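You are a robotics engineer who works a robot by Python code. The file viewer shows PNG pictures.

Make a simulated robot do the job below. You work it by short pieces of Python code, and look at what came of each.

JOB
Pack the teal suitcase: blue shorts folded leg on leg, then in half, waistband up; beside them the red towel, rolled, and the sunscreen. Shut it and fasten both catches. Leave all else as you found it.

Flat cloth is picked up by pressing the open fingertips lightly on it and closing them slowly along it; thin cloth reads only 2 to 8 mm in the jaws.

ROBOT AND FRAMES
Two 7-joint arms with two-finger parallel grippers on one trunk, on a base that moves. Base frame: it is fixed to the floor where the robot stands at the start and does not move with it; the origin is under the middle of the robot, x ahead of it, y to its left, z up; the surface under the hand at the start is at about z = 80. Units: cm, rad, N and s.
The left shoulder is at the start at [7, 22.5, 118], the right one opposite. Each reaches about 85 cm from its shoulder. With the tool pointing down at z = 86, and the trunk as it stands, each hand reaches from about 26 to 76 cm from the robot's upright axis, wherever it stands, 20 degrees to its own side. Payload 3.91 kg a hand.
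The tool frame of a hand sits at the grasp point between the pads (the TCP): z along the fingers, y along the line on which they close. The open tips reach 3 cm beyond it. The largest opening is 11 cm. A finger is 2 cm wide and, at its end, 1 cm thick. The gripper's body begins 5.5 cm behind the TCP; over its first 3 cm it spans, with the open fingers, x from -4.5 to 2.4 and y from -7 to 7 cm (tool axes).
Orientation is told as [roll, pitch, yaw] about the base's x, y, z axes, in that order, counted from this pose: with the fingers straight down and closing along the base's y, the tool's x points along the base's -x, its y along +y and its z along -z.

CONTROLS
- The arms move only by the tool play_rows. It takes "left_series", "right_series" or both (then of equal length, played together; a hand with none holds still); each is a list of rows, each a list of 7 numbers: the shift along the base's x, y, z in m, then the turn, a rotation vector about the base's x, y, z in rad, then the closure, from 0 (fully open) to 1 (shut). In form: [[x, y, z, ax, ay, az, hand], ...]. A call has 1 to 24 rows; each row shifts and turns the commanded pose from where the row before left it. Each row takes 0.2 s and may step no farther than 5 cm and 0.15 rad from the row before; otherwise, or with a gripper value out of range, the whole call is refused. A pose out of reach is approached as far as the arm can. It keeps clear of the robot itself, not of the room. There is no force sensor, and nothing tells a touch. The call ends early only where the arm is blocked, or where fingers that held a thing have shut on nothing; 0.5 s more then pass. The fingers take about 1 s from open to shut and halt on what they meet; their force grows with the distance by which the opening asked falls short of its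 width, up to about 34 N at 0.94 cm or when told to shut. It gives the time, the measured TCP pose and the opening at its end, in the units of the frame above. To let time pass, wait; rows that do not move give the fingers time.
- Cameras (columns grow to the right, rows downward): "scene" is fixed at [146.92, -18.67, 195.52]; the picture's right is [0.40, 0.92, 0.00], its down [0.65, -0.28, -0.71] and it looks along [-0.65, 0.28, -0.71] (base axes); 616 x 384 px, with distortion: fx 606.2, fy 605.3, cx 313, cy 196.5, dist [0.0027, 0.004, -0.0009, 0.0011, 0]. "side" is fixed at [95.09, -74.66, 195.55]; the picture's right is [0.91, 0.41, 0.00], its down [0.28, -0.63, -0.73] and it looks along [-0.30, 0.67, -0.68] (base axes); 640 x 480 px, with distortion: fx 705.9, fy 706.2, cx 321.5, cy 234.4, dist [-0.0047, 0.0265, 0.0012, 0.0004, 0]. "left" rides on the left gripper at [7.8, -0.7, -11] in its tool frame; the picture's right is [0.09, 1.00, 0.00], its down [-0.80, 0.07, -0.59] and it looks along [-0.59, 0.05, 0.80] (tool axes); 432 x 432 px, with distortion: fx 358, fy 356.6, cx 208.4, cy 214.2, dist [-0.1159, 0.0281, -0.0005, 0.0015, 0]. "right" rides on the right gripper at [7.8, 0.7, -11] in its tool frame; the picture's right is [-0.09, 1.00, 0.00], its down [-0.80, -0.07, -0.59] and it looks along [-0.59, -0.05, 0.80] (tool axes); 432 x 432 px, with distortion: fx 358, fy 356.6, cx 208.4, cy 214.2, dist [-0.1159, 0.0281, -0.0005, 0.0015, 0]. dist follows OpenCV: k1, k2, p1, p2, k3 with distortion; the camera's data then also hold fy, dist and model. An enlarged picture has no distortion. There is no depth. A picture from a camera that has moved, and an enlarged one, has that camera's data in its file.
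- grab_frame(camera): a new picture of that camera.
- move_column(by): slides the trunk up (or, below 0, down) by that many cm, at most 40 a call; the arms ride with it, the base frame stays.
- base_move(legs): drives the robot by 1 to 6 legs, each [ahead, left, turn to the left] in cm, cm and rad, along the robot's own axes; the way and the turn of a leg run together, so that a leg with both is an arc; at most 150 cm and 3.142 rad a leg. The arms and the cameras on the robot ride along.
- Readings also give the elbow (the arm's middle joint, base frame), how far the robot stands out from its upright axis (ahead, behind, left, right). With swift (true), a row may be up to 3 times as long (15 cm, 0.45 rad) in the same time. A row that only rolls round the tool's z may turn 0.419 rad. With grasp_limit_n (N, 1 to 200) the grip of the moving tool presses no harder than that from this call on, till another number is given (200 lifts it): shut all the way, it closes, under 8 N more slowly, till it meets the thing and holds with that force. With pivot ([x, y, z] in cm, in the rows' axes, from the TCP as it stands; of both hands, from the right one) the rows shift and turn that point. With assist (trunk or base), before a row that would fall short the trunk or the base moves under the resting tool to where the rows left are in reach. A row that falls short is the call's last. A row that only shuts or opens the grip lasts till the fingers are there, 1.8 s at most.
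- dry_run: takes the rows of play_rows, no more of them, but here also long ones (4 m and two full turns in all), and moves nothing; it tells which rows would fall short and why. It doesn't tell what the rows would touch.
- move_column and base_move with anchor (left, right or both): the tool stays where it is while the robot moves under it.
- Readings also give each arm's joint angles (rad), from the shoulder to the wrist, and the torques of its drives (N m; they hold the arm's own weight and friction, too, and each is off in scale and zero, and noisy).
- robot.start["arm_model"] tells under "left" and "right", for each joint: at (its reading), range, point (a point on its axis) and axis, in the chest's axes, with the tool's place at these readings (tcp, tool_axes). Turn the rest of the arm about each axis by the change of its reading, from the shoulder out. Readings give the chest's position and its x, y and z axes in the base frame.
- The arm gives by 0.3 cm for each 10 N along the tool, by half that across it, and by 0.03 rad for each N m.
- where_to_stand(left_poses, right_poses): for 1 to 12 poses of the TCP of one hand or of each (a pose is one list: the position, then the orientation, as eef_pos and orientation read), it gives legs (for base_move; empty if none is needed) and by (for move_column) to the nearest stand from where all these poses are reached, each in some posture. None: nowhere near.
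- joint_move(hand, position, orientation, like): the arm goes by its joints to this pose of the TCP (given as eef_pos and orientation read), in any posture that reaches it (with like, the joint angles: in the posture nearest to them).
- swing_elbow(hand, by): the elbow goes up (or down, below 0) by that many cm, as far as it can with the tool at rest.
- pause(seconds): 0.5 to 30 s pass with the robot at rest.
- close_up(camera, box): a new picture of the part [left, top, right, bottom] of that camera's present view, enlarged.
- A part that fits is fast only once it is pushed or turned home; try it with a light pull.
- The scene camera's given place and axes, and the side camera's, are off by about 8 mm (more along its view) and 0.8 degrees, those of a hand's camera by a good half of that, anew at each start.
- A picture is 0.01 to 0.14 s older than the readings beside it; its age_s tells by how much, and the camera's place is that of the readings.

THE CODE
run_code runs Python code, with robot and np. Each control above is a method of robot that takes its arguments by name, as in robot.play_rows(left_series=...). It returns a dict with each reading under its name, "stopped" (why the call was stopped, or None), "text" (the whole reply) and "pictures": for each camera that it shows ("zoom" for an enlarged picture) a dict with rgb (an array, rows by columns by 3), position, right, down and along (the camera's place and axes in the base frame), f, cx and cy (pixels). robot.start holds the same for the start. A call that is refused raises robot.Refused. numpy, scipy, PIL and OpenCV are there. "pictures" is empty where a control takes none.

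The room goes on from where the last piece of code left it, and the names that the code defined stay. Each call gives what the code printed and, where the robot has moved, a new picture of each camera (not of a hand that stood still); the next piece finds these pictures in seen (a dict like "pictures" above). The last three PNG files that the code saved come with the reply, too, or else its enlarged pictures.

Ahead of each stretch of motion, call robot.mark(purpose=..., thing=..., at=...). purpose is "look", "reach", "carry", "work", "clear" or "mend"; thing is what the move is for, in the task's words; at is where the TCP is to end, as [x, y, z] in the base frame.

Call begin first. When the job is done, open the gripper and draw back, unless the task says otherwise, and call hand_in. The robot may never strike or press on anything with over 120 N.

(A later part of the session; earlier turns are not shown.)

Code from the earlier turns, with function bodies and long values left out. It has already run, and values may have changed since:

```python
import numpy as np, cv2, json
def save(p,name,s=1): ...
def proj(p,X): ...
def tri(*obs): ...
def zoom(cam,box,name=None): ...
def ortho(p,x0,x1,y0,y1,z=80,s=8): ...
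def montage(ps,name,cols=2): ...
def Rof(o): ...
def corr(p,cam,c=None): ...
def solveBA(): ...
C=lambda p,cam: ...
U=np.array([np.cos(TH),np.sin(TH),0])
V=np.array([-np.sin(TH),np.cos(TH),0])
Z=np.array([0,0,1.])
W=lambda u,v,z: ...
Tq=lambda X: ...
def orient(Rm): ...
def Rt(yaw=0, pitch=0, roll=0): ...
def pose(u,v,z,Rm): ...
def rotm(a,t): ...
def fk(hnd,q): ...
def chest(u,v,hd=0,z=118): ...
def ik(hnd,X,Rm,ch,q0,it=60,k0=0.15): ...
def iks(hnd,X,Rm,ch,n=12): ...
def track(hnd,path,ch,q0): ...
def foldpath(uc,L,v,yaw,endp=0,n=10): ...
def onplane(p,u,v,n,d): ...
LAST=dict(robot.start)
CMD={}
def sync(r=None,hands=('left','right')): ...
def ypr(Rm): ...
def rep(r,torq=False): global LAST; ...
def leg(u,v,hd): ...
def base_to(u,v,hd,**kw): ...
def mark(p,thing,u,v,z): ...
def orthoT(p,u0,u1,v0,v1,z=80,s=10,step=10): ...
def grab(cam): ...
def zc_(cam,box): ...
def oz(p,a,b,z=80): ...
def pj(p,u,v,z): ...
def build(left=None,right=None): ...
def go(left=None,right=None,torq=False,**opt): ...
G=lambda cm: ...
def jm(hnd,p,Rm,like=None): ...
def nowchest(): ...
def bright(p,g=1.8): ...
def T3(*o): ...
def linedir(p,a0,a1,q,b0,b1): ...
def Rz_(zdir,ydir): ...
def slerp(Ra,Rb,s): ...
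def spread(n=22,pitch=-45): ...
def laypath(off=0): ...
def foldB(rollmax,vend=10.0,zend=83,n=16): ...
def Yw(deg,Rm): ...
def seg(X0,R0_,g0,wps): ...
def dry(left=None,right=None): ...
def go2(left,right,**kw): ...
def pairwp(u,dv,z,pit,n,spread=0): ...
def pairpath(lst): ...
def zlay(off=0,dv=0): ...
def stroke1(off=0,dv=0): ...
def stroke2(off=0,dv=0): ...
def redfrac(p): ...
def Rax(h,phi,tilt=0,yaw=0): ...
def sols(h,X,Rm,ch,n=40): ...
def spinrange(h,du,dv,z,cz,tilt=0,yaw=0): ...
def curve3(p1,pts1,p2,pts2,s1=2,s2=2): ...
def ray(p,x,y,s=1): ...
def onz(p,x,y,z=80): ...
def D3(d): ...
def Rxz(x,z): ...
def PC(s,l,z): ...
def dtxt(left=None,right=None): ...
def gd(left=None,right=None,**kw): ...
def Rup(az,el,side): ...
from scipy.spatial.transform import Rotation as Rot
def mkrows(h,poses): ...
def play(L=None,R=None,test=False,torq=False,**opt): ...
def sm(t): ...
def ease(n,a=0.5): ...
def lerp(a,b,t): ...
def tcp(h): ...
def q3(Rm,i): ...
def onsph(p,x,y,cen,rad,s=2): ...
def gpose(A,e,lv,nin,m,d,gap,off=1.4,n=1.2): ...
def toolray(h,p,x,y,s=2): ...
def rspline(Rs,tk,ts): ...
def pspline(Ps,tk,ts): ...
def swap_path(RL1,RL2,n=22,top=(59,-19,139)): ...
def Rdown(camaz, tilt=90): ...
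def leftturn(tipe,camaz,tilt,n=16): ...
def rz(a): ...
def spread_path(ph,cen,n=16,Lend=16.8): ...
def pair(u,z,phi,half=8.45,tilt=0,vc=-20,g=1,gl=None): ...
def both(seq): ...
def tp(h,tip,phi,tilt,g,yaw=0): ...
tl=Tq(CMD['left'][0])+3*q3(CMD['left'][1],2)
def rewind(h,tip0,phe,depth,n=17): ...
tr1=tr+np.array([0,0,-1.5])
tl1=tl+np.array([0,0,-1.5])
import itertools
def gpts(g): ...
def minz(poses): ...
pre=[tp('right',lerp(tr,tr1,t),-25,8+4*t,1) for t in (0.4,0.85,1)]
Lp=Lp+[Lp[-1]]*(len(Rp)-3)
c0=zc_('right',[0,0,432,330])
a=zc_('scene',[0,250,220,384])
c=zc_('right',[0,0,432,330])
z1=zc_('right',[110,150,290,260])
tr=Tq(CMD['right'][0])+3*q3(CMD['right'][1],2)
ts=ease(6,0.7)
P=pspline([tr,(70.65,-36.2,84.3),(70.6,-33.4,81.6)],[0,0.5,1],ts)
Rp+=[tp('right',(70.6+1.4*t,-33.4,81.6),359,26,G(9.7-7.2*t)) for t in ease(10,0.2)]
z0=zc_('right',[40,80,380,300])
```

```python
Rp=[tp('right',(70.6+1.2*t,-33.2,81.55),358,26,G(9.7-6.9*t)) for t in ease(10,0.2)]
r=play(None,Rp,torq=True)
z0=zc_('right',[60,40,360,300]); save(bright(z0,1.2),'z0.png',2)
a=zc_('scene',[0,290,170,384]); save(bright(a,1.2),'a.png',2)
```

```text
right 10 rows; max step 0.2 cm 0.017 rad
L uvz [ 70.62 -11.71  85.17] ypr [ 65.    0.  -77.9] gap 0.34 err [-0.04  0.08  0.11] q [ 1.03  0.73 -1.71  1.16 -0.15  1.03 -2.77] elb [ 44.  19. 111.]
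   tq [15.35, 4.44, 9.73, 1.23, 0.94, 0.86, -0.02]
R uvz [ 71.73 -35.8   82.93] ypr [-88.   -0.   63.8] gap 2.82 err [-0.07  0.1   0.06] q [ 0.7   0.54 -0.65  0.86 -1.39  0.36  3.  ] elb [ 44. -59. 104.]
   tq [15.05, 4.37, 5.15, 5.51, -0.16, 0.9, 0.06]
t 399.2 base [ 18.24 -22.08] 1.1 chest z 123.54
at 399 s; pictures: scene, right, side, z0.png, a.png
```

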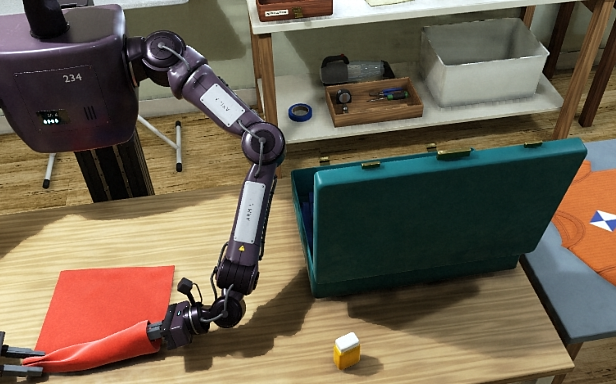

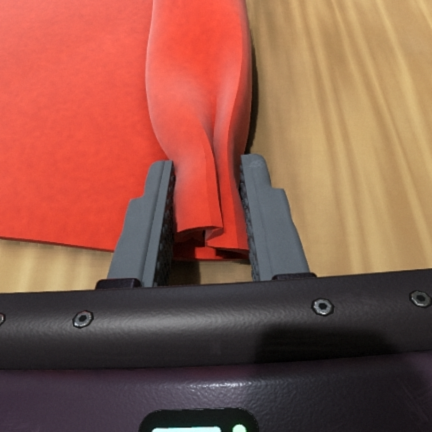

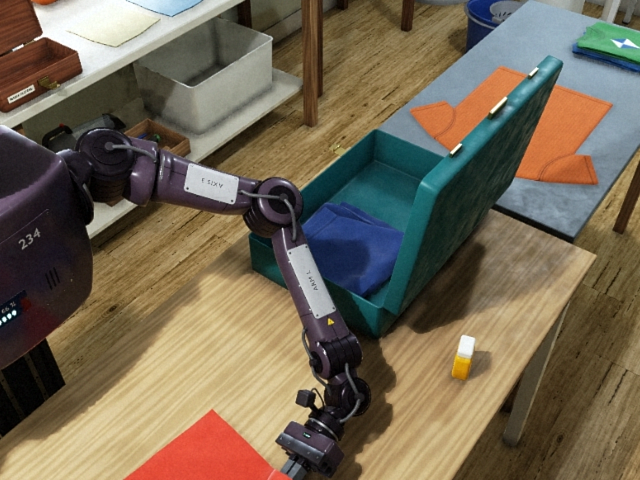

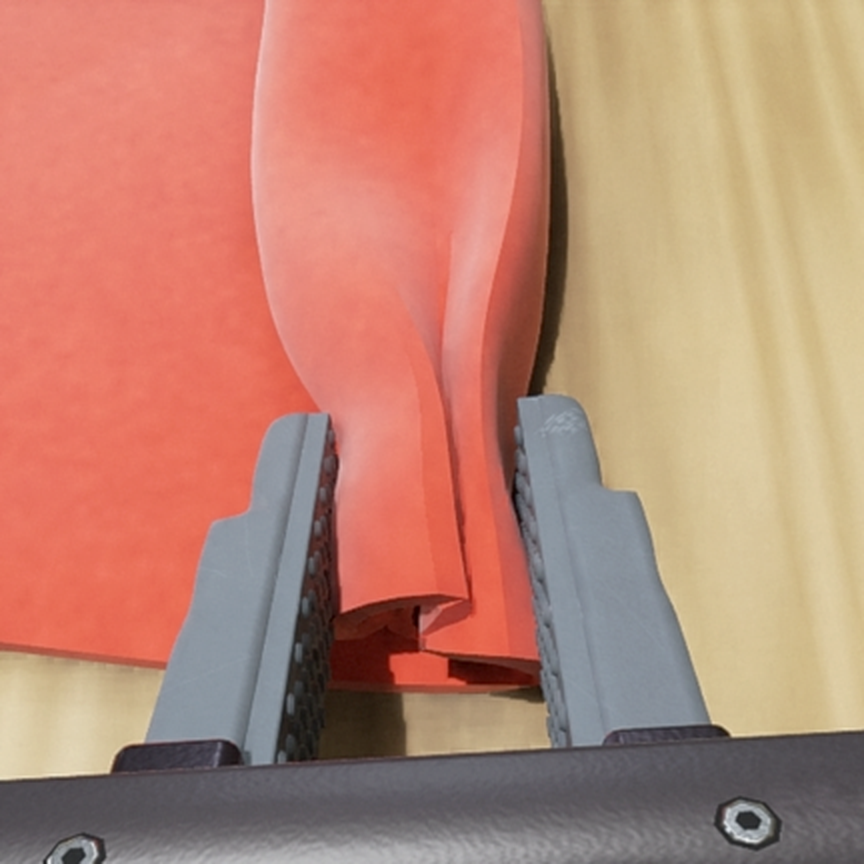

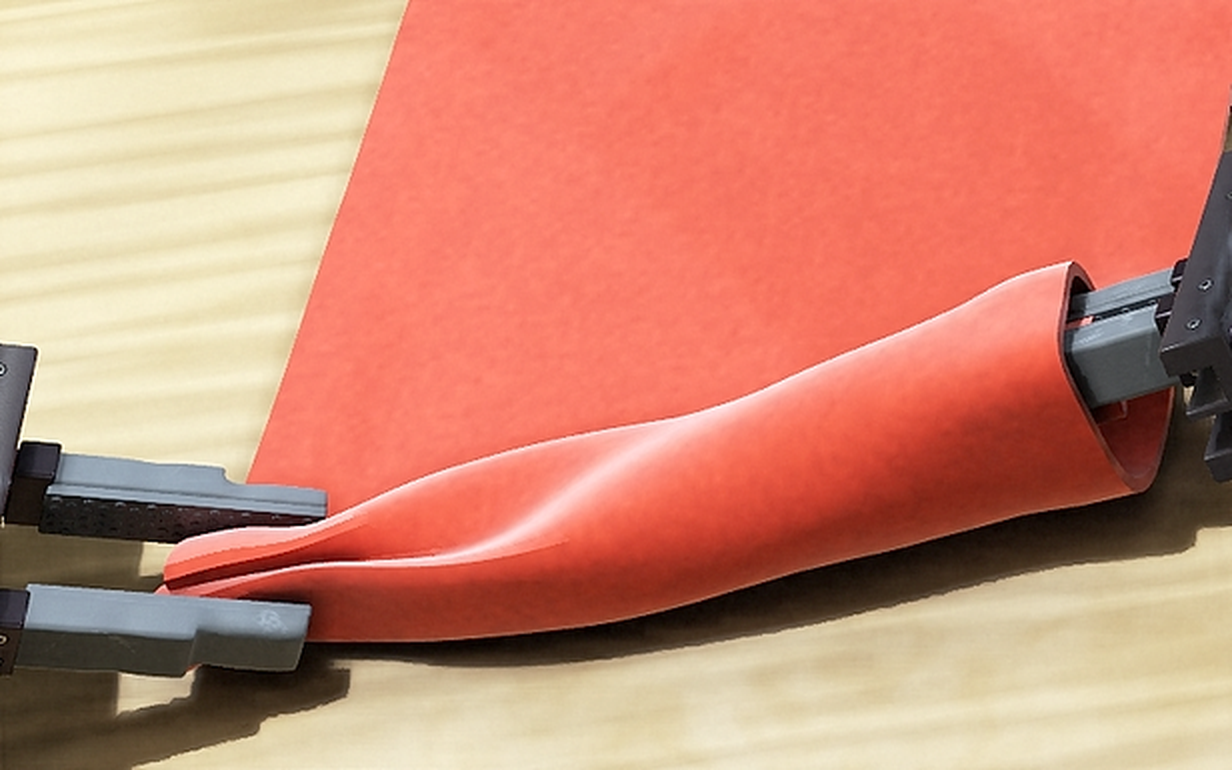

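```python
pR,RR_=Tq(CMD['right'][0]),CMD['right'][1]
r=play(None,[(pR,RR_,G(2.0)),(pR,RR_,G(1.2))],grasp_limit_n=10)
print(LAST['right_finger_gap'])
tl1=Tq(CMD['left'][0])+3*q3(CMD['left'][1],2)
Lp=rewind('left',tl1,348,4.5,19); print(minz(Lp)); assert minz(Lp).min()>0.4
mark('work','red towel',*Lp[-1][0])
r=play(Lp[:8],None)
r=play(Lp[8:],None,swift=True)
a=zc_('scene',[0,270,200,384]); save(bright(a,1.2),'a.png',2)
c=zc_('left',[40,0,400,300]); save(bright(c,1.2),'c.png',2)
z0=zc_('right',[60,0,360,300]); save(bright(z0,1.2),'z0.png',2)
```

```text
right 2 rows; max step 0.0 cm 0.000 rad
L uvz [ 70.62 -11.71  85.17] ypr [ 65.    0.  -77.9] gap 0.34 err [-0.04  0.08  0.11] q [ 1.03  0.73 -1.71  1.16 -0.15  1.03 -2.77] elb [ 44.  19. 111.]
R uvz [ 71.76 -35.79  82.93] ypr [-88.   -0.1  63.8] gap 1.95 err [-0.04  0.11  0.06] q [ 0.7   0.54 -0.65  0.86 -1.39  0.36  3.  ] elb [ 44. -59. 104.]
t 401.2 base [ 18.25 -22.08] 1.1 chest z 123.54
1.95
[1.1 1.1 1.1 1.3 1.6 2.  2.2 2.4 3.2 3.8 4.1 3.4 3.2 3.9 4.2 4.5 3.3 3.1
 3.  3.9 4.2 4.  3.5 3.3 3.5 4.1 4.9]
left 8 rows; max step 1.6 cm 0.000 rad
L uvz [70.57 -5.52 86.51] ypr [ 65.1   0.  -78. ] gap 1.33 err [-0.09  0.1   0.14] q [ 1.07  0.83 -1.74  1.15 -0.16  1.15 -2.78] elb [ 43.  21. 113.]
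R uvz [ 71.71 -35.8   82.95] ypr [-88.   -0.1  63.8] gap 1.92 err [-0.09  0.1   0.08] q [ 0.7   0.54 -0.65  0.86 -1.4   0.36  3.  ] elb [ 44. -59. 104.]
t 408.1 base [ 18.24 -22.08] 1.1 chest z 123.54
left 19 rows; max step 0.3 cm 0.411 rad
L uvz [70.64 -4.67 87.95] ypr [ 78.    0.2 -67.7] gap 7.47 err [-0.03  0.1   0.08] q [ 0.8   0.7  -0.87  1.01 -1.33  0.64  2.96] elb [ 42.  19. 108.]
R uvz [ 71.7  -35.79  82.95] ypr [-88.   -0.1  63.8] gap 1.92 err [-0.1   0.11  0.08] q [ 0.7   0.54 -0.65  0.86 -1.4   0.36  3.  ] elb [ 44. -59. 104.]
t 412.5 base [ 18.24 -22.08] 1.1 chest z 123.56
at 412 s; pictures: scene, right, left, side, a.png, c.png, z0.png
```

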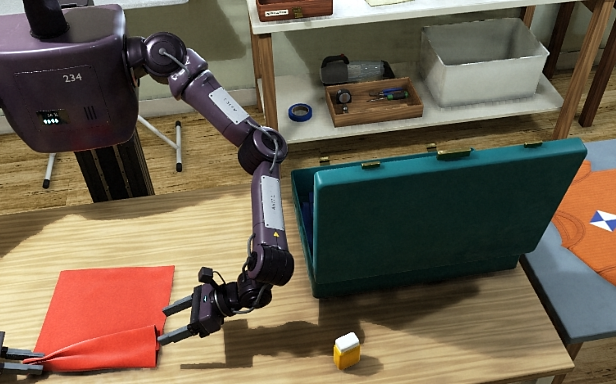

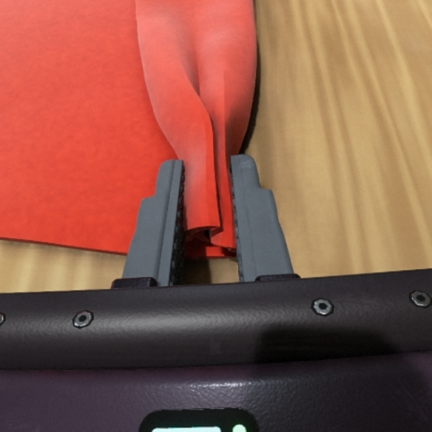

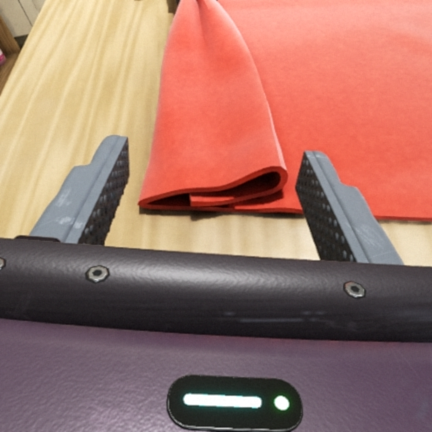

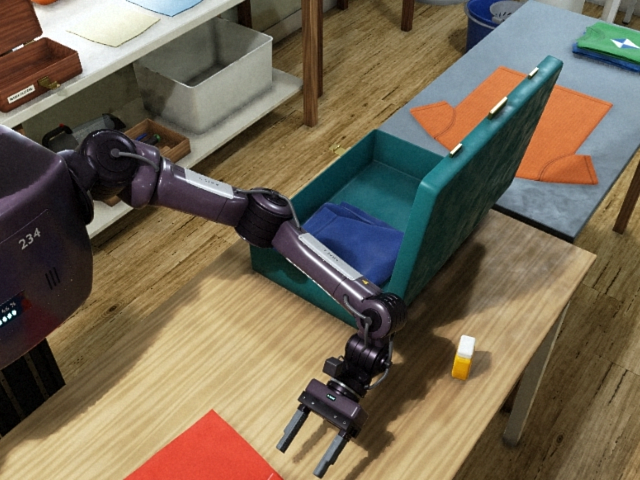

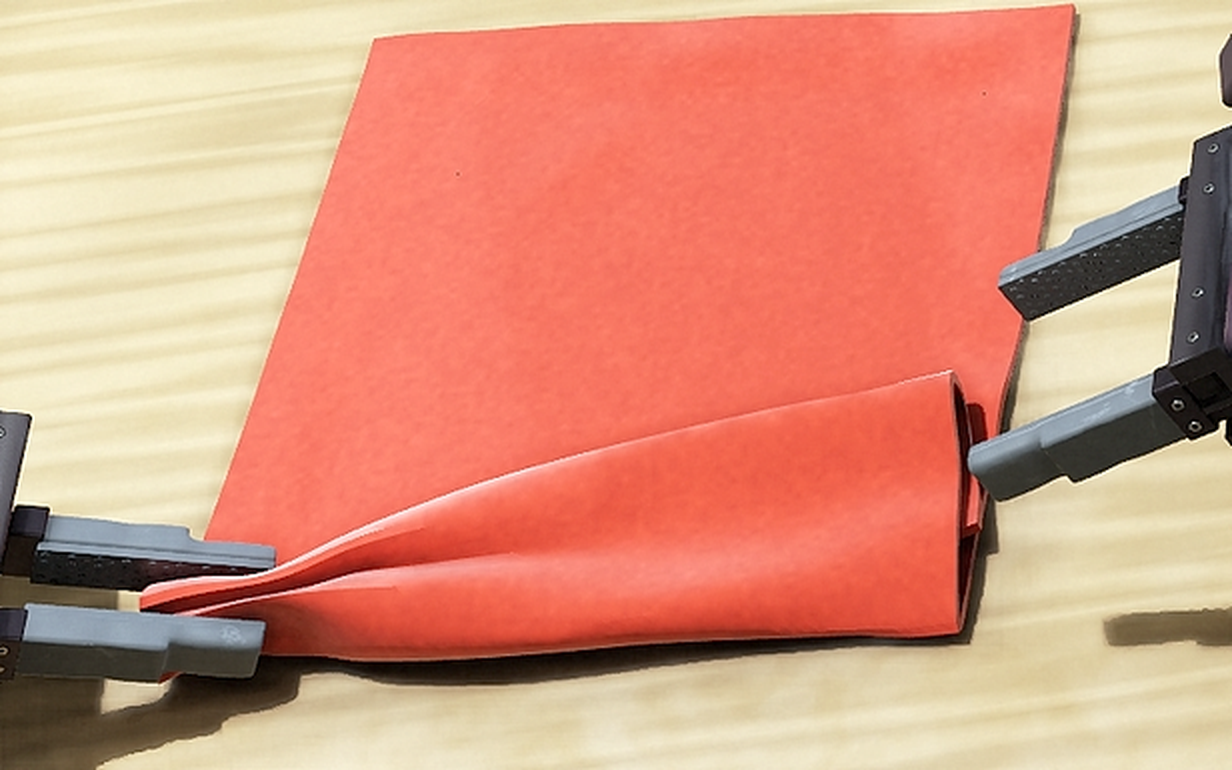

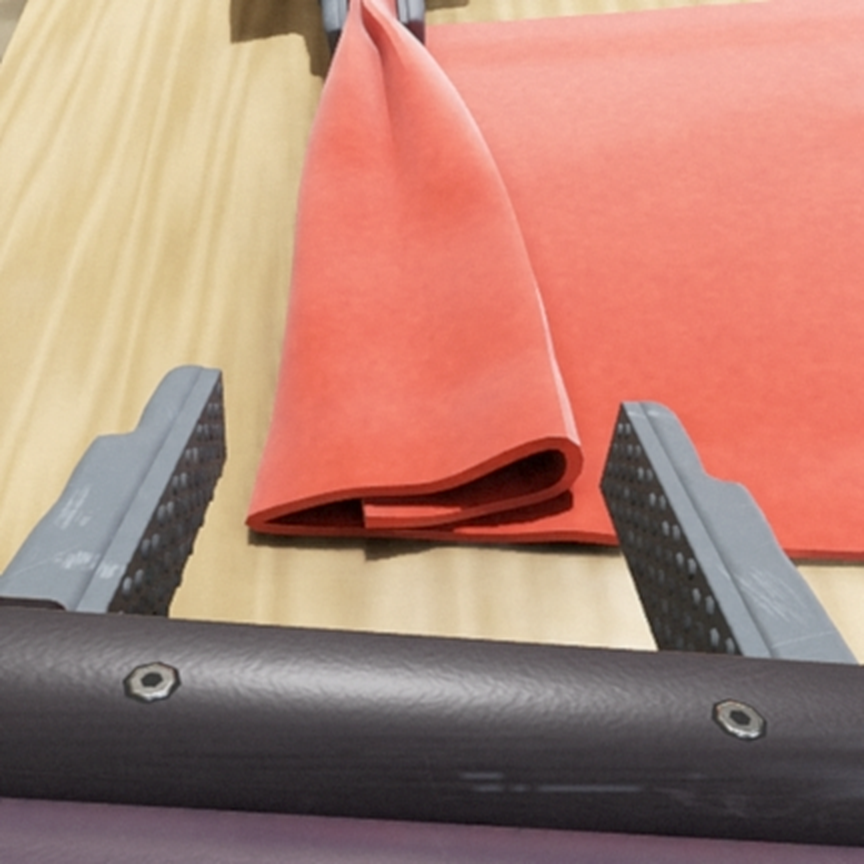

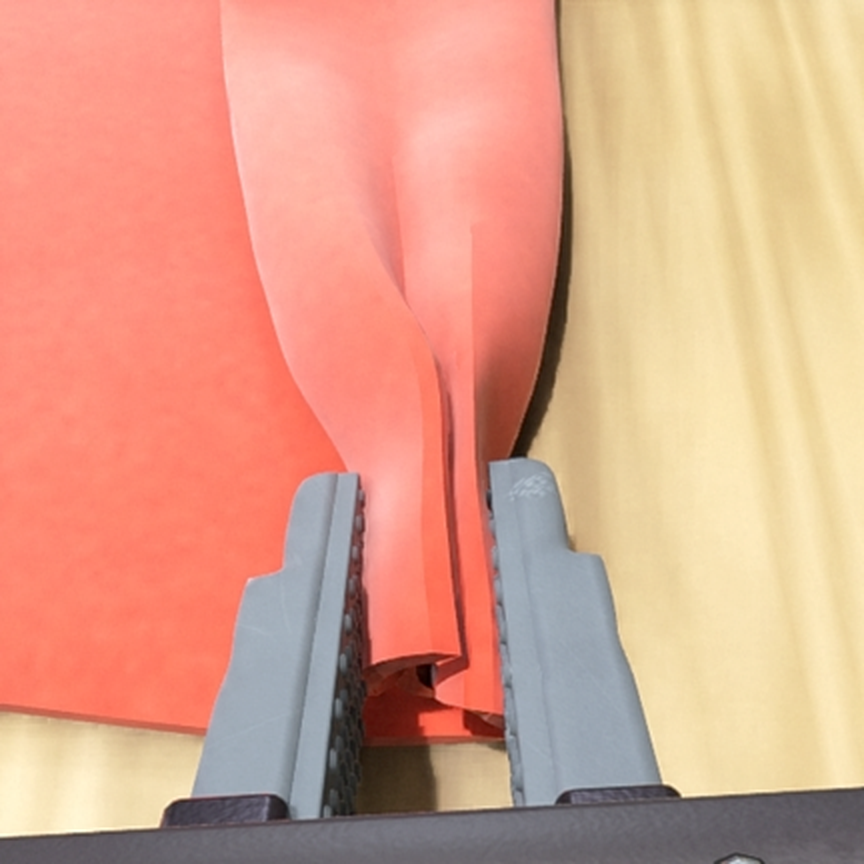

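```python
nf,res=T3((c,578,447,2),(a,952,373,2)); print('near',nf,res); ff,res=T3((c,249,523,2),(a,957,633,2)); print('far',ff,res)
print('far in',oz(c,268/2,440/2,81.0),'near in',oz(c,560/2,370/2,82.3))
print('tail',oz(a,374/2,39/2,80.4),oz(a,1073/2,6/2,80.4), oz(c,800/2,552/2,80.4))
tl=Tq(CMD['left'][0])+3*q3(CMD['left'][1],2); print(tl)
uc=(nf[0]+ff[0])/2; ve=(nf[1]+ff[1])/2
ts=ease(6,0.7); P=pspline([tl,(uc,ve-0.8,84.4),(uc,ve-3.7,81.6)],[0,0.5,1],ts)
Lp=[tp('left',p,348+10*t,22+4*t,G(7.5+3.1*min(1,2.5*t))) for p,t in zip(P,ts)]
print(minz(Lp),P[-1]); play(Lp,None,test=True)
```

```text
near [67.01 -9.74 82.67] [0.09, 0.09]
far [76.11 -9.99 80.37] [0.15, 0.15]
far in [ 75.46 -12.6   81.  ] near in [ 66.93 -12.82  82.3 ]
tail [ 45.49 -32.94  80.4 ] [48.95 -5.58 80.4 ] [61.55 -7.47 80.4 ]
[70.67 -7.55 86.75]
[4.4 3.7 2.7 1.8 1.  0.5] [ 71.56 -13.57  81.6 ]
left 6 rows; max step 1.7 cm 0.041 rad
every row is in reach
at 412 s; pictures: scene, side
```

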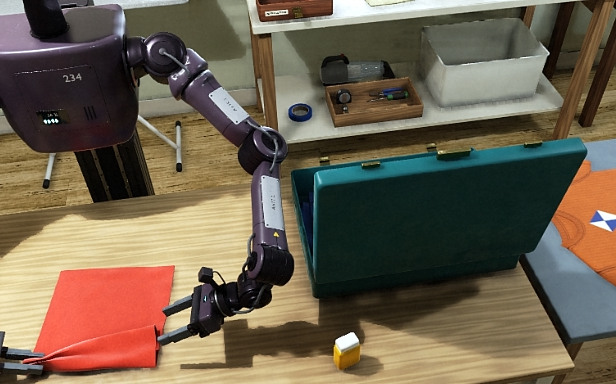

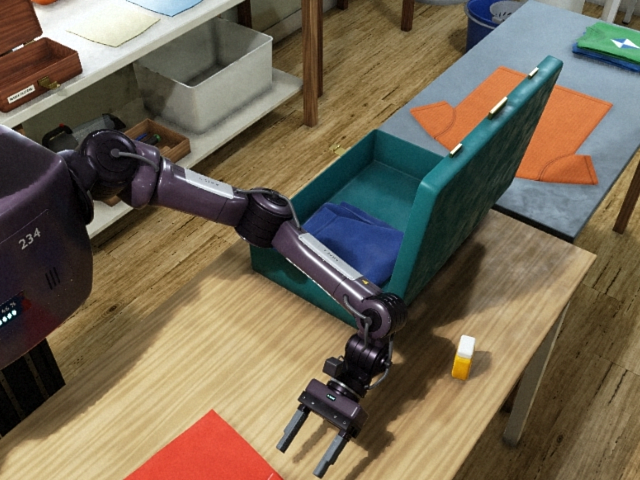

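```python
P=pspline([tl,(71.1,-10.8,84.4),(71.0,-13.6,81.5)],[0,0.5,1],ts)
Lp=[tp('left',p,348+12*t,22+4*t,G(7.5+3.2*min(1,2.5*t)),yaw=-6*t) for p,t in zip(P,ts)]
Lp+=[tp('left',(71.0+3.6*t,-13.6-0.4*t,81.5),360,26,G(10.7-7.9*t),yaw=-6) for t in ease(12,0.2)]
print(minz(Lp)); assert minz(Lp).min()>0.2
mark('work','red towel',*Lp[-1][0])
r=play(Lp,None,torq=True)
c=zc_('left',[70,0,370,290]); save(bright(c,1.2),'c.png',2)
a=zc_('scene',[0,270,200,384]); save(bright(a,1.2),'a.png',2)
```

```text
[4.5 3.7 2.8 1.9 1.1 0.6 0.6 0.6 0.6 0.6 0.6 0.6 0.6 0.6 0.6 0.6 0.6 0.6]
left 18 rows; max step 1.7 cm 0.045 rad
L uvz [ 75.03 -11.2   82.85] ypr [ 87.4   5.7 -63.7] gap 2.82 err [0.15 0.12 0.03] q [ 1.14  0.19 -1.62  0.24 -1.26  1.13  2.99] elb [ 52.   5. 111.]
   tq [17.84, 1.86, 3.85, -0.05, -0.14, 1.16, -0.02]
R uvz [ 71.72 -35.86  82.94] ypr [-88.   -0.1  64. ] gap 1.92 err [-0.08  0.04  0.07] q [ 0.7   0.54 -0.64  0.86 -1.39  0.36  3.  ] elb [ 44. -59. 104.]
   tq [14.99, 4.46, 4.7, 5.01, -0.18, 0.84, -0.01]
t 416.5 base [ 18.24 -22.08] 1.1 chest z 123.58
at 417 s; pictures: scene, left, side, c.png, a.png
```

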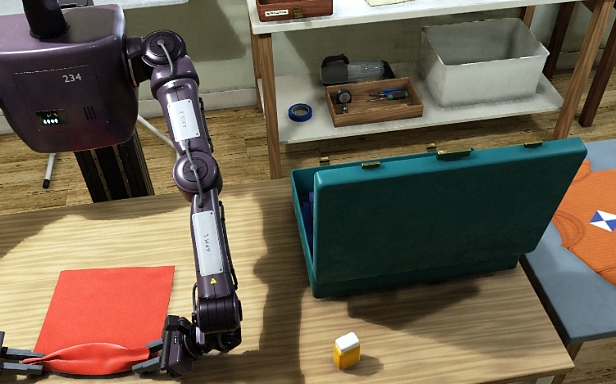

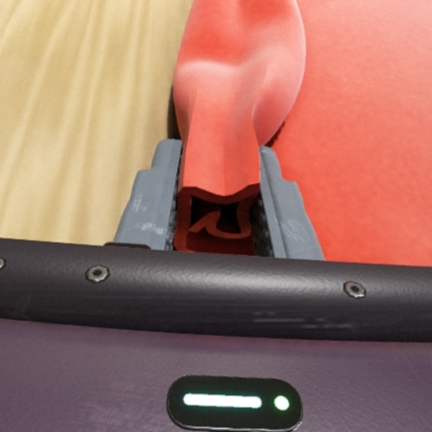

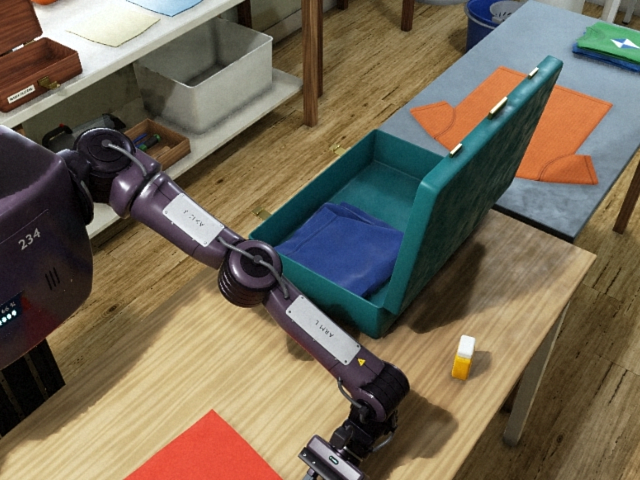

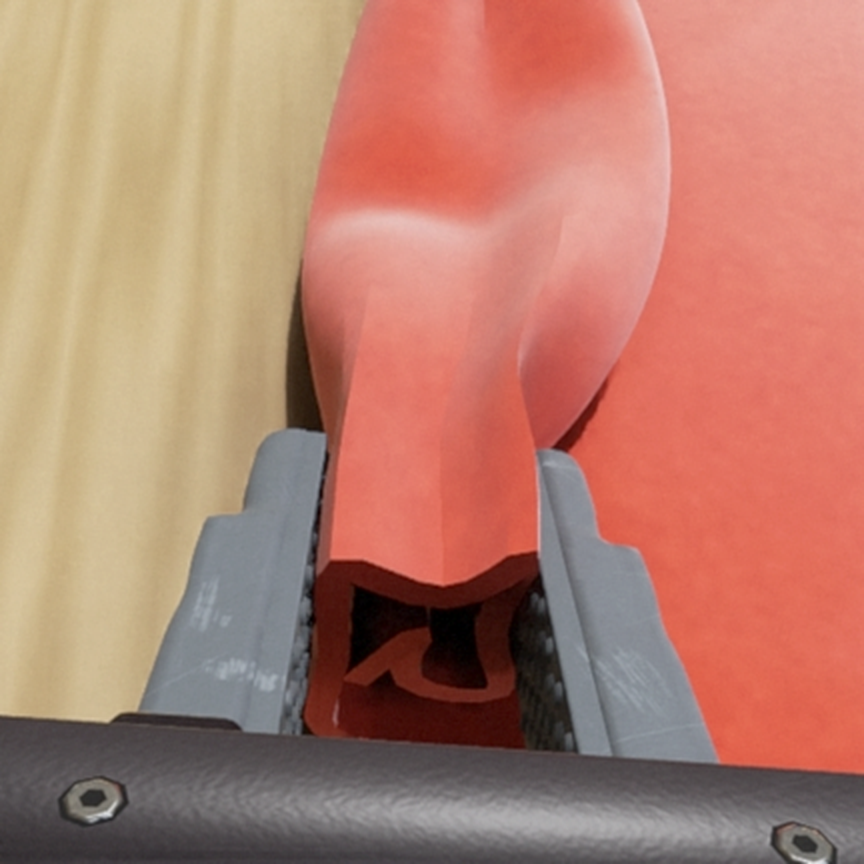

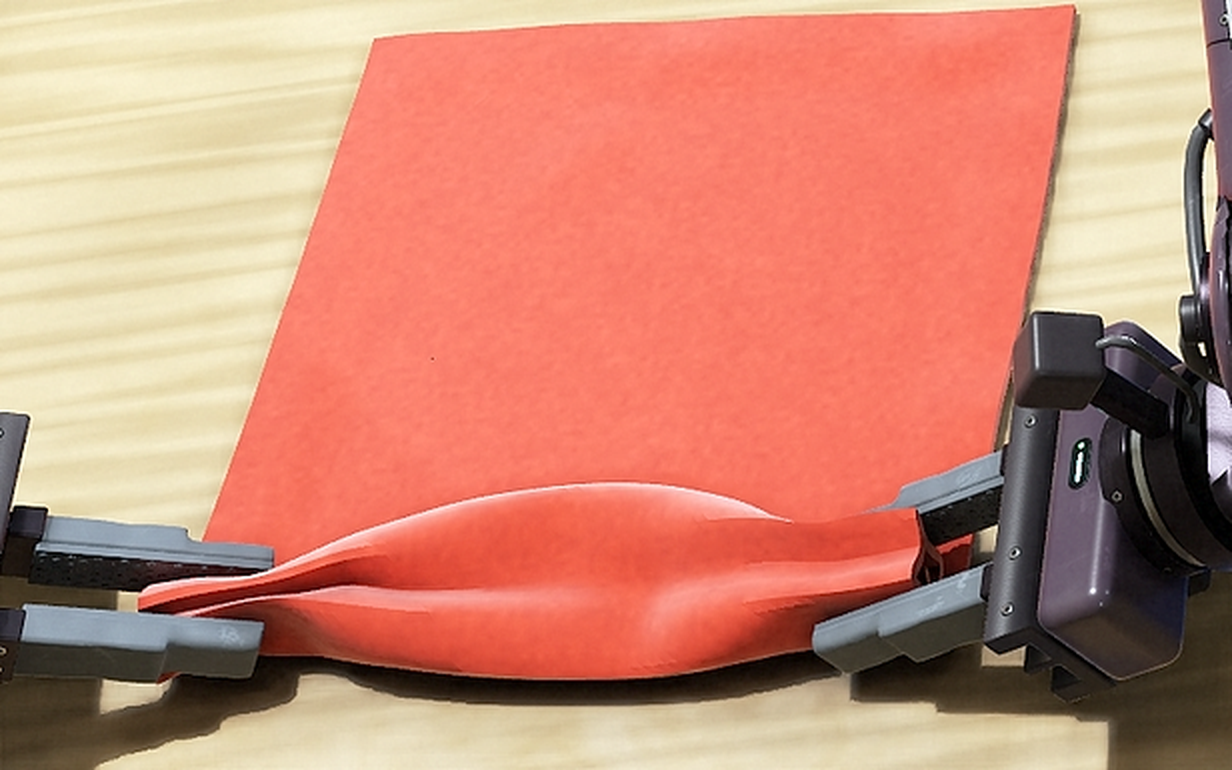

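```python
pL,RL_=Tq(CMD['left'][0]),CMD['left'][1]
r=play([(pL,RL_,G(2.0)),(pL,RL_,G(1.2))],None,grasp_limit_n=10)
G0={h:(Tq(CMD[h][0]),CMD[h][1]) for h in ('left','right')}
tl=tcp('left')+3*q3(G0['left'][1],2); tr=tcp('right')+3*q3(G0['right'][1],2)
M0=(tl+tr)/2; M0[2]=82.2; dv=tl-tr; dv[2]=0; dv/=np.linalg.norm(dv); yaw0=np.degrees(np.arctan2(-dv[0],dv[1])); print(tl,tr,M0,yaw0)
B=np.stack([U,V,Z],1)
def rigid(M,yaw,th,spread=0.0,g=None):
    Q=rotm(Z,np.radians(yaw))@rotm(V,np.radians(th))@rotm(Z,np.radians(-yaw0)); Qq=B.T@Q@B
    out=[]
    for h,s in (('left',1),('right',-1)):
        p,R_=G0[h]; out.append((np.array(M)+Qq@(p-M0+s*spread/2*dv),Q@R_,G(1.2) if g is None else g))
    return out
def stage2(the=-405,zend=84.5,uend=63,umin=53):
    n=40; ts=np.arange(1,n+1)/n
    K=pspline([(*M0,yaw0,0),(70.5,-23.3,88,yaw0*0.8,-12),(63,-23,101,-2,-62),(58,-23,104.5,0,-150),(umin+1,-23,101,0,-290),(umin,-23,96,0,the+20),(umin+4,-23,91,0,the),(uend,-23,zend,0,the)],[0,0.08,0.22,0.38,0.61,0.77,0.87,1],ts)
    return [rigid(k[:3],k[3],k[4],spread=0.2*min(1,t*8)) for k,t in zip(K,ts)]
for the in (-420,-405,-390):
    seq=stage2(the); Lp,Rp=both(seq); print(the,minz(Lp).min(),minz(Lp)[-3:],minz(Rp).min(),minz(Rp)[-3:]); play(Lp,Rp,test=True)
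```

```text
left 2 rows; max step 0.0 cm 0.000 rad
L uvz [ 74.87 -11.28  82.87] ypr [ 87.3   5.4 -63.9] gap 2.08 err [-0.01  0.04  0.05] q [ 1.14  0.19 -1.58  0.23 -1.29  1.1   2.96] elb [ 52.   4. 111.]
R uvz [ 71.72 -35.85  82.93] ypr [-88.   -0.1  64. ] gap 1.92 err [-0.08  0.05  0.06] q [ 0.7   0.54 -0.65  0.86 -1.39  0.36  3.  ] elb [ 44. -59. 104.]
t 418.4 base [ 18.24 -22.08] 1.1 chest z 123.58
[ 74.59 -13.96  81.55] [ 71.72 -33.15  81.61] [ 73.15 -23.56  82.2 ] -8.517618258914238
-420 -1.5 [ 1.  -0.2 -1.5] 0.1 [2.6 1.3 0.1]
left 40 rows; max step 3.3 cm 0.355 rad
right 40 rows; max step 3.1 cm 0.355 rad
left hand would fall short: row 19, 20, 21, 22, 23, 24 (row 19: joint 7 at its end (1 is at the shoulder); short by 1.2 cm and 0.157 rad; another posture of the arm reaches the last pose; with assist the robot looks for a place from which the rows are in reach)
right hand would fall short: row 19, 20, 21, 22, 23, 24 (row 19: joint 7 at its end (1 is at the shoulder); short by 1.7 cm and 0.227 rad; another posture of the arm reaches the last pose; with assist the robot looks for a place from which the rows are in reach)
-405 -0.1 [ 2.4  1.1 -0.1] 1.1 [3.6 2.3 1.1]
left 40 rows; max step 3.3 cm 0.303 rad
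right 40 rows; max step 3.1 cm 0.303 rad
right hand would fall short: row 20, 21, 22 (row 20: joint 3, 7 at its end (1 is at the shoulder); short by 0.8 cm and 0.052 rad; another posture of the arm reaches the last pose; with assist the robot looks for a place from which the rows are in reach)
-390 1.5 [4.  2.8 1.5] 2.2 [4.8 3.6 2.3]
left 40 rows; max step 3.3 cm 0.276 rad
right 40 rows; max step 3.1 cm 0.276 rad
every row is in reach
at 418 s; pictures: scene, left, side
```

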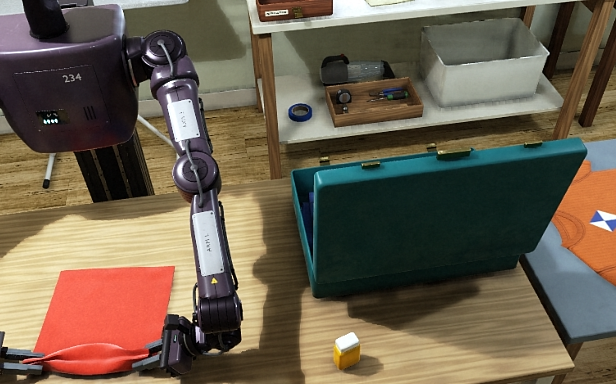

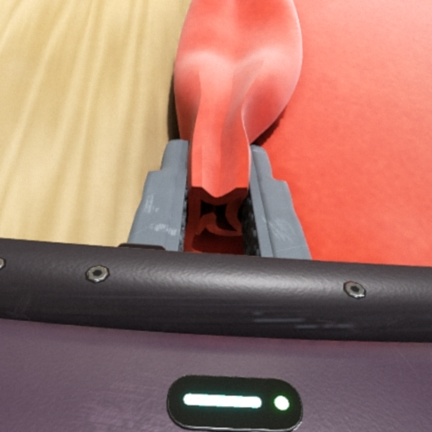

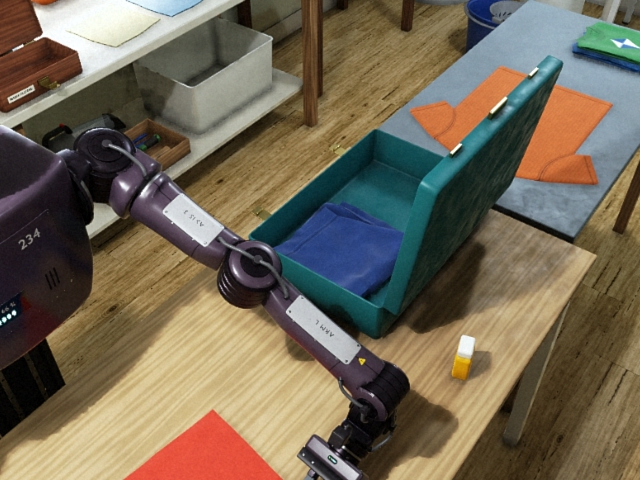

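```python
seq=stage2(-392,zend=83.9); Lp,Rp=both(seq); print(minz(Lp),minz(Rp))
mark('work','red towel',*Lp[-1][0])
r=play(Lp[:22],Rp[:22],swift=True)
a=zc_('scene',[0,170,230,340]); save(bright(a,1.2),'a.png',2)
```

```text
[ 2.2  3.9  5.7  7.8 10.2 11.9 13.5 14.5 14.9 15.1 15.3 14.6 13.  11.1
  9.3  8.2  8.1  7.9  8.4 10.  12.6 14.2 15.  15.  15.2 15.8 16.5 16.5
 15.9 15.  13.8 12.6 10.8  9.   7.5  6.2  4.9  3.5  2.1  0.7] [ 2.2  3.9  5.7  7.8 10.4 12.9 14.6 15.9 16.5 16.9 16.9 16.5 15.2 12.4
 10.2  8.8  8.3  7.4  7.5  8.6  9.6 11.  12.7 13.3 13.8 14.7 15.8 16.5
 16.  15.  13.9 12.6 11.3  9.8  8.4  7.1  5.7  4.4  3.   1.6]
left 22 rows; max step 3.3 cm 0.275 rad
right 22 rows; max step 3.1 cm 0.275 rad
STOP stopped in row 13 (right hand): the held thing left the tool; the commanded pose is now the measured one []
STOPPED: stopped in row 13 (right hand): the held thing left the tool; the commanded pose is now the measured one
L uvz [ 59.53 -10.54 103.45] ypr [-14.1 -24.3 -98.9] gap 1.33 err [0. 0. 0.] q [-0.29  0.6   0.07  2.1  -0.8   0.49  1.94] elb [ 19.  17. 100.]
R uvz [ 59.17 -35.35 103.91] ypr [ 16.3 -27.9  87.8] gap 1.3 err [0. 0. 0.] q [-0.42  0.66  0.23  2.24 -0.8   0.34  1.93] elb [ 18. -64. 102.]
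t 421.8 base [ 18.25 -22.08] 1.1 chest z 123.66
at 422 s; pictures: scene, right, left, side, a.png
```

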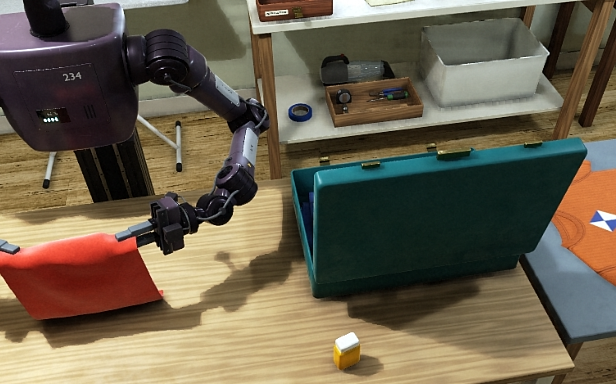

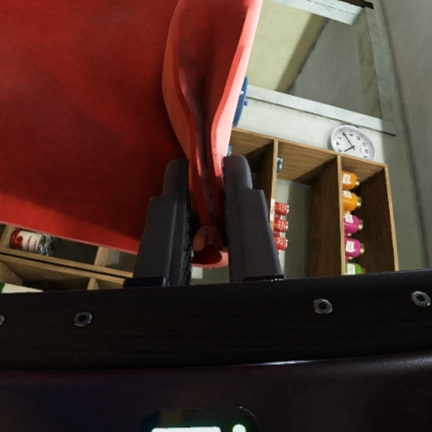

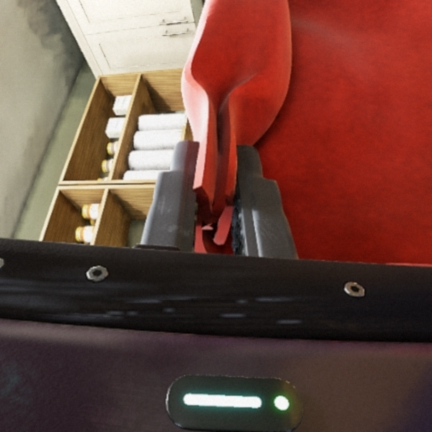

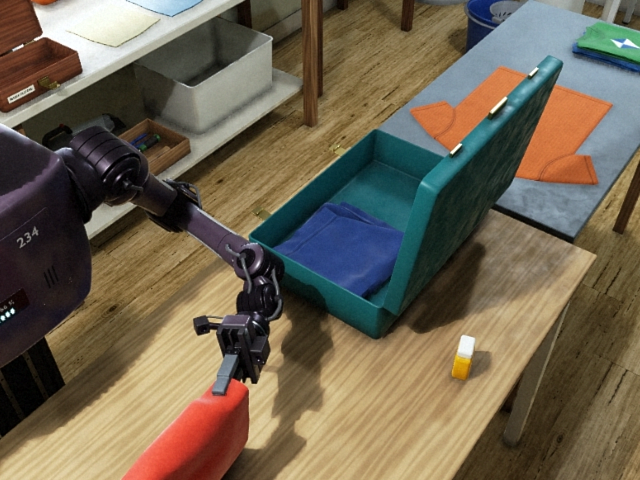

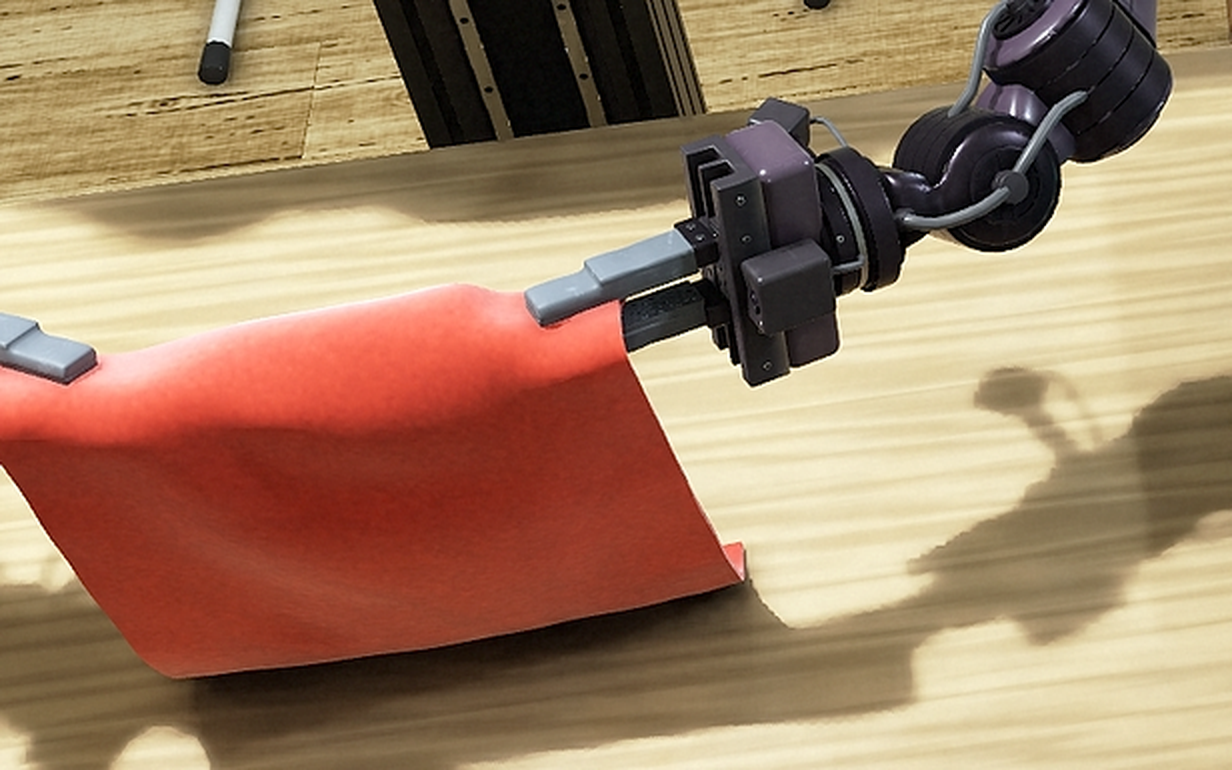

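```python
errs=[np.linalg.norm(p-tcp('left'))+10*Rot.from_matrix(R_@CMD['left'][1].T).magnitude() for p,R_,g in Lp]
k=int(np.argmin(errs)); print(k,np.round(errs[k-1:k+2],2))
hold=lambda h:(Tq(CMD[h][0]),CMD[h][1],1.0)
r=play([hold('left')],[hold('right')],grasp_limit_n=10)
z0=zc_('right',[100,60,330,290]); save(bright(z0,1.6),'z0.png',2)
c=zc_('left',[100,60,330,290]); save(bright(c,1.6),'c.png',2)
```

```text
11 [3.68 0.36 3.16]
left 1 rows; max step 0.0 cm 0.000 rad
right 1 rows; max step 0.0 cm 0.000 rad
L uvz [ 59.72 -10.54 103.3 ] ypr [-13.9 -24.2 -98.7] gap 1.33 err [ 0.18  0.   -0.15] q [-0.29  0.6   0.07  2.09 -0.8   0.49  1.93] elb [19. 17. 99.]
R uvz [ 59.26 -35.43 103.87] ypr [ 16.  -27.8  87.7] gap 1.21 err [ 0.09 -0.07 -0.04] q [-0.41  0.66  0.23  2.24 -0.81  0.34  1.93] elb [ 18. -64. 102.]
t 423.9 base [ 18.24 -22.08] 1.1 chest z 123.66
at 424 s; pictures: scene, side, z0.png, c.png
```

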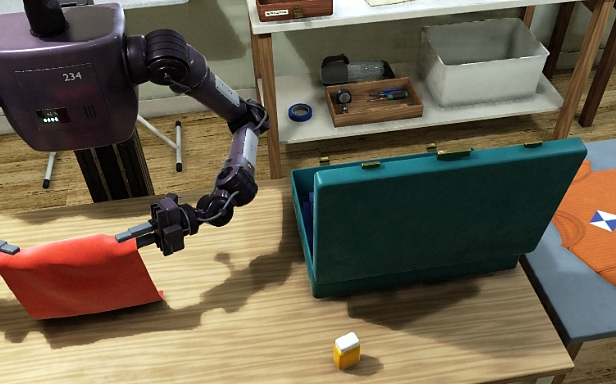

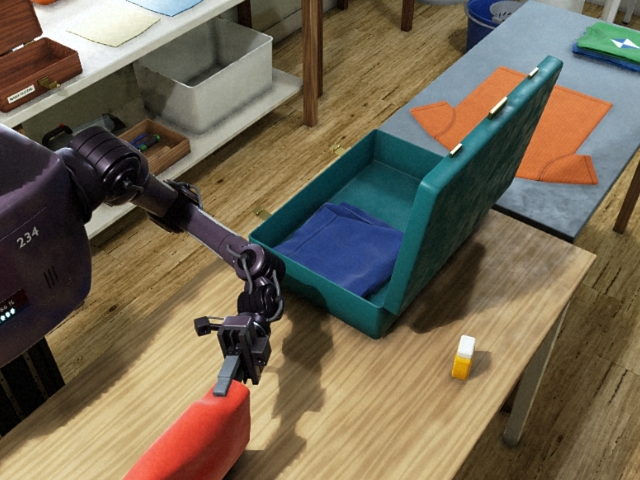

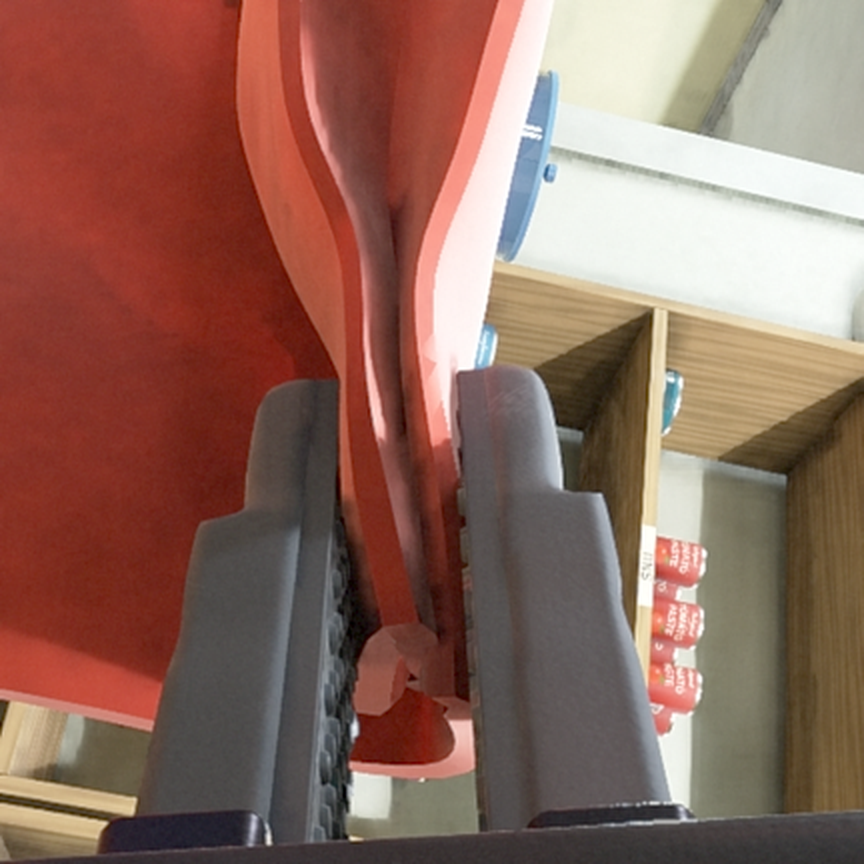

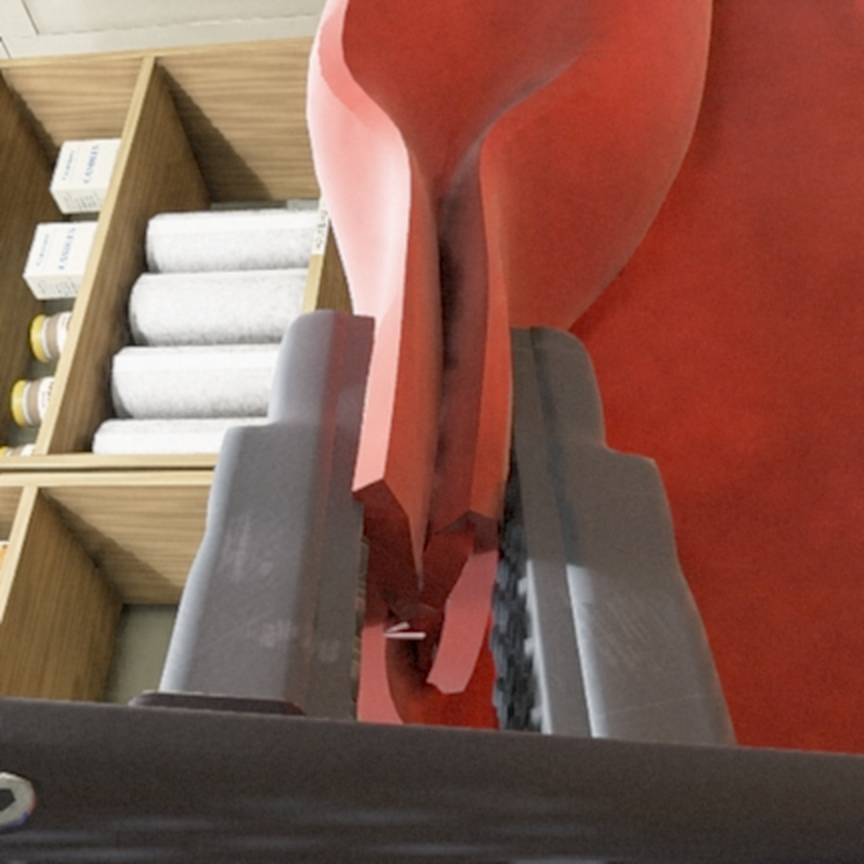

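```python
Lp=[(p,R_,1.0) for p,R_,g in Lp]; Rp=[(p,R_,1.0) for p,R_,g in Rp]
r=play(Lp[k+1:31],Rp[k+1:31],swift=True)
a=zc_('scene',[0,190,230,350]); save(bright(a,1.2),'a.png',2)
z0=zc_('right',[60,0,360,300]); save(bright(z0,1.3),'z0.png',2)
```

```text
left 19 rows; max step 1.0 cm 0.275 rad
right 19 rows; max step 0.9 cm 0.275 rad
L uvz [ 52.95 -10.51  96.21] ypr [ 79.1  -7.9 -64.9] gap 1.18 err [ 0.17  0.03 -0.16] q [ 1.22  1.45 -1.81  2.24 -0.28  0.41 -2.55] elb [ 29.  30. 121.]
R uvz [ 53.45 -35.51  96.55] ypr [-72.3   1.7  62.6] gap 1.05 err [ 0.12 -0.01 -0.01] q [ 1.48  1.44 -1.97  2.17 -0.46  0.59 -2.66] elb [ 32. -74. 122.]
t 428.6 base [ 18.25 -22.08] 1.1 chest z 123.67
at 429 s; pictures: scene, right, left, side, a.png, z0.png
```

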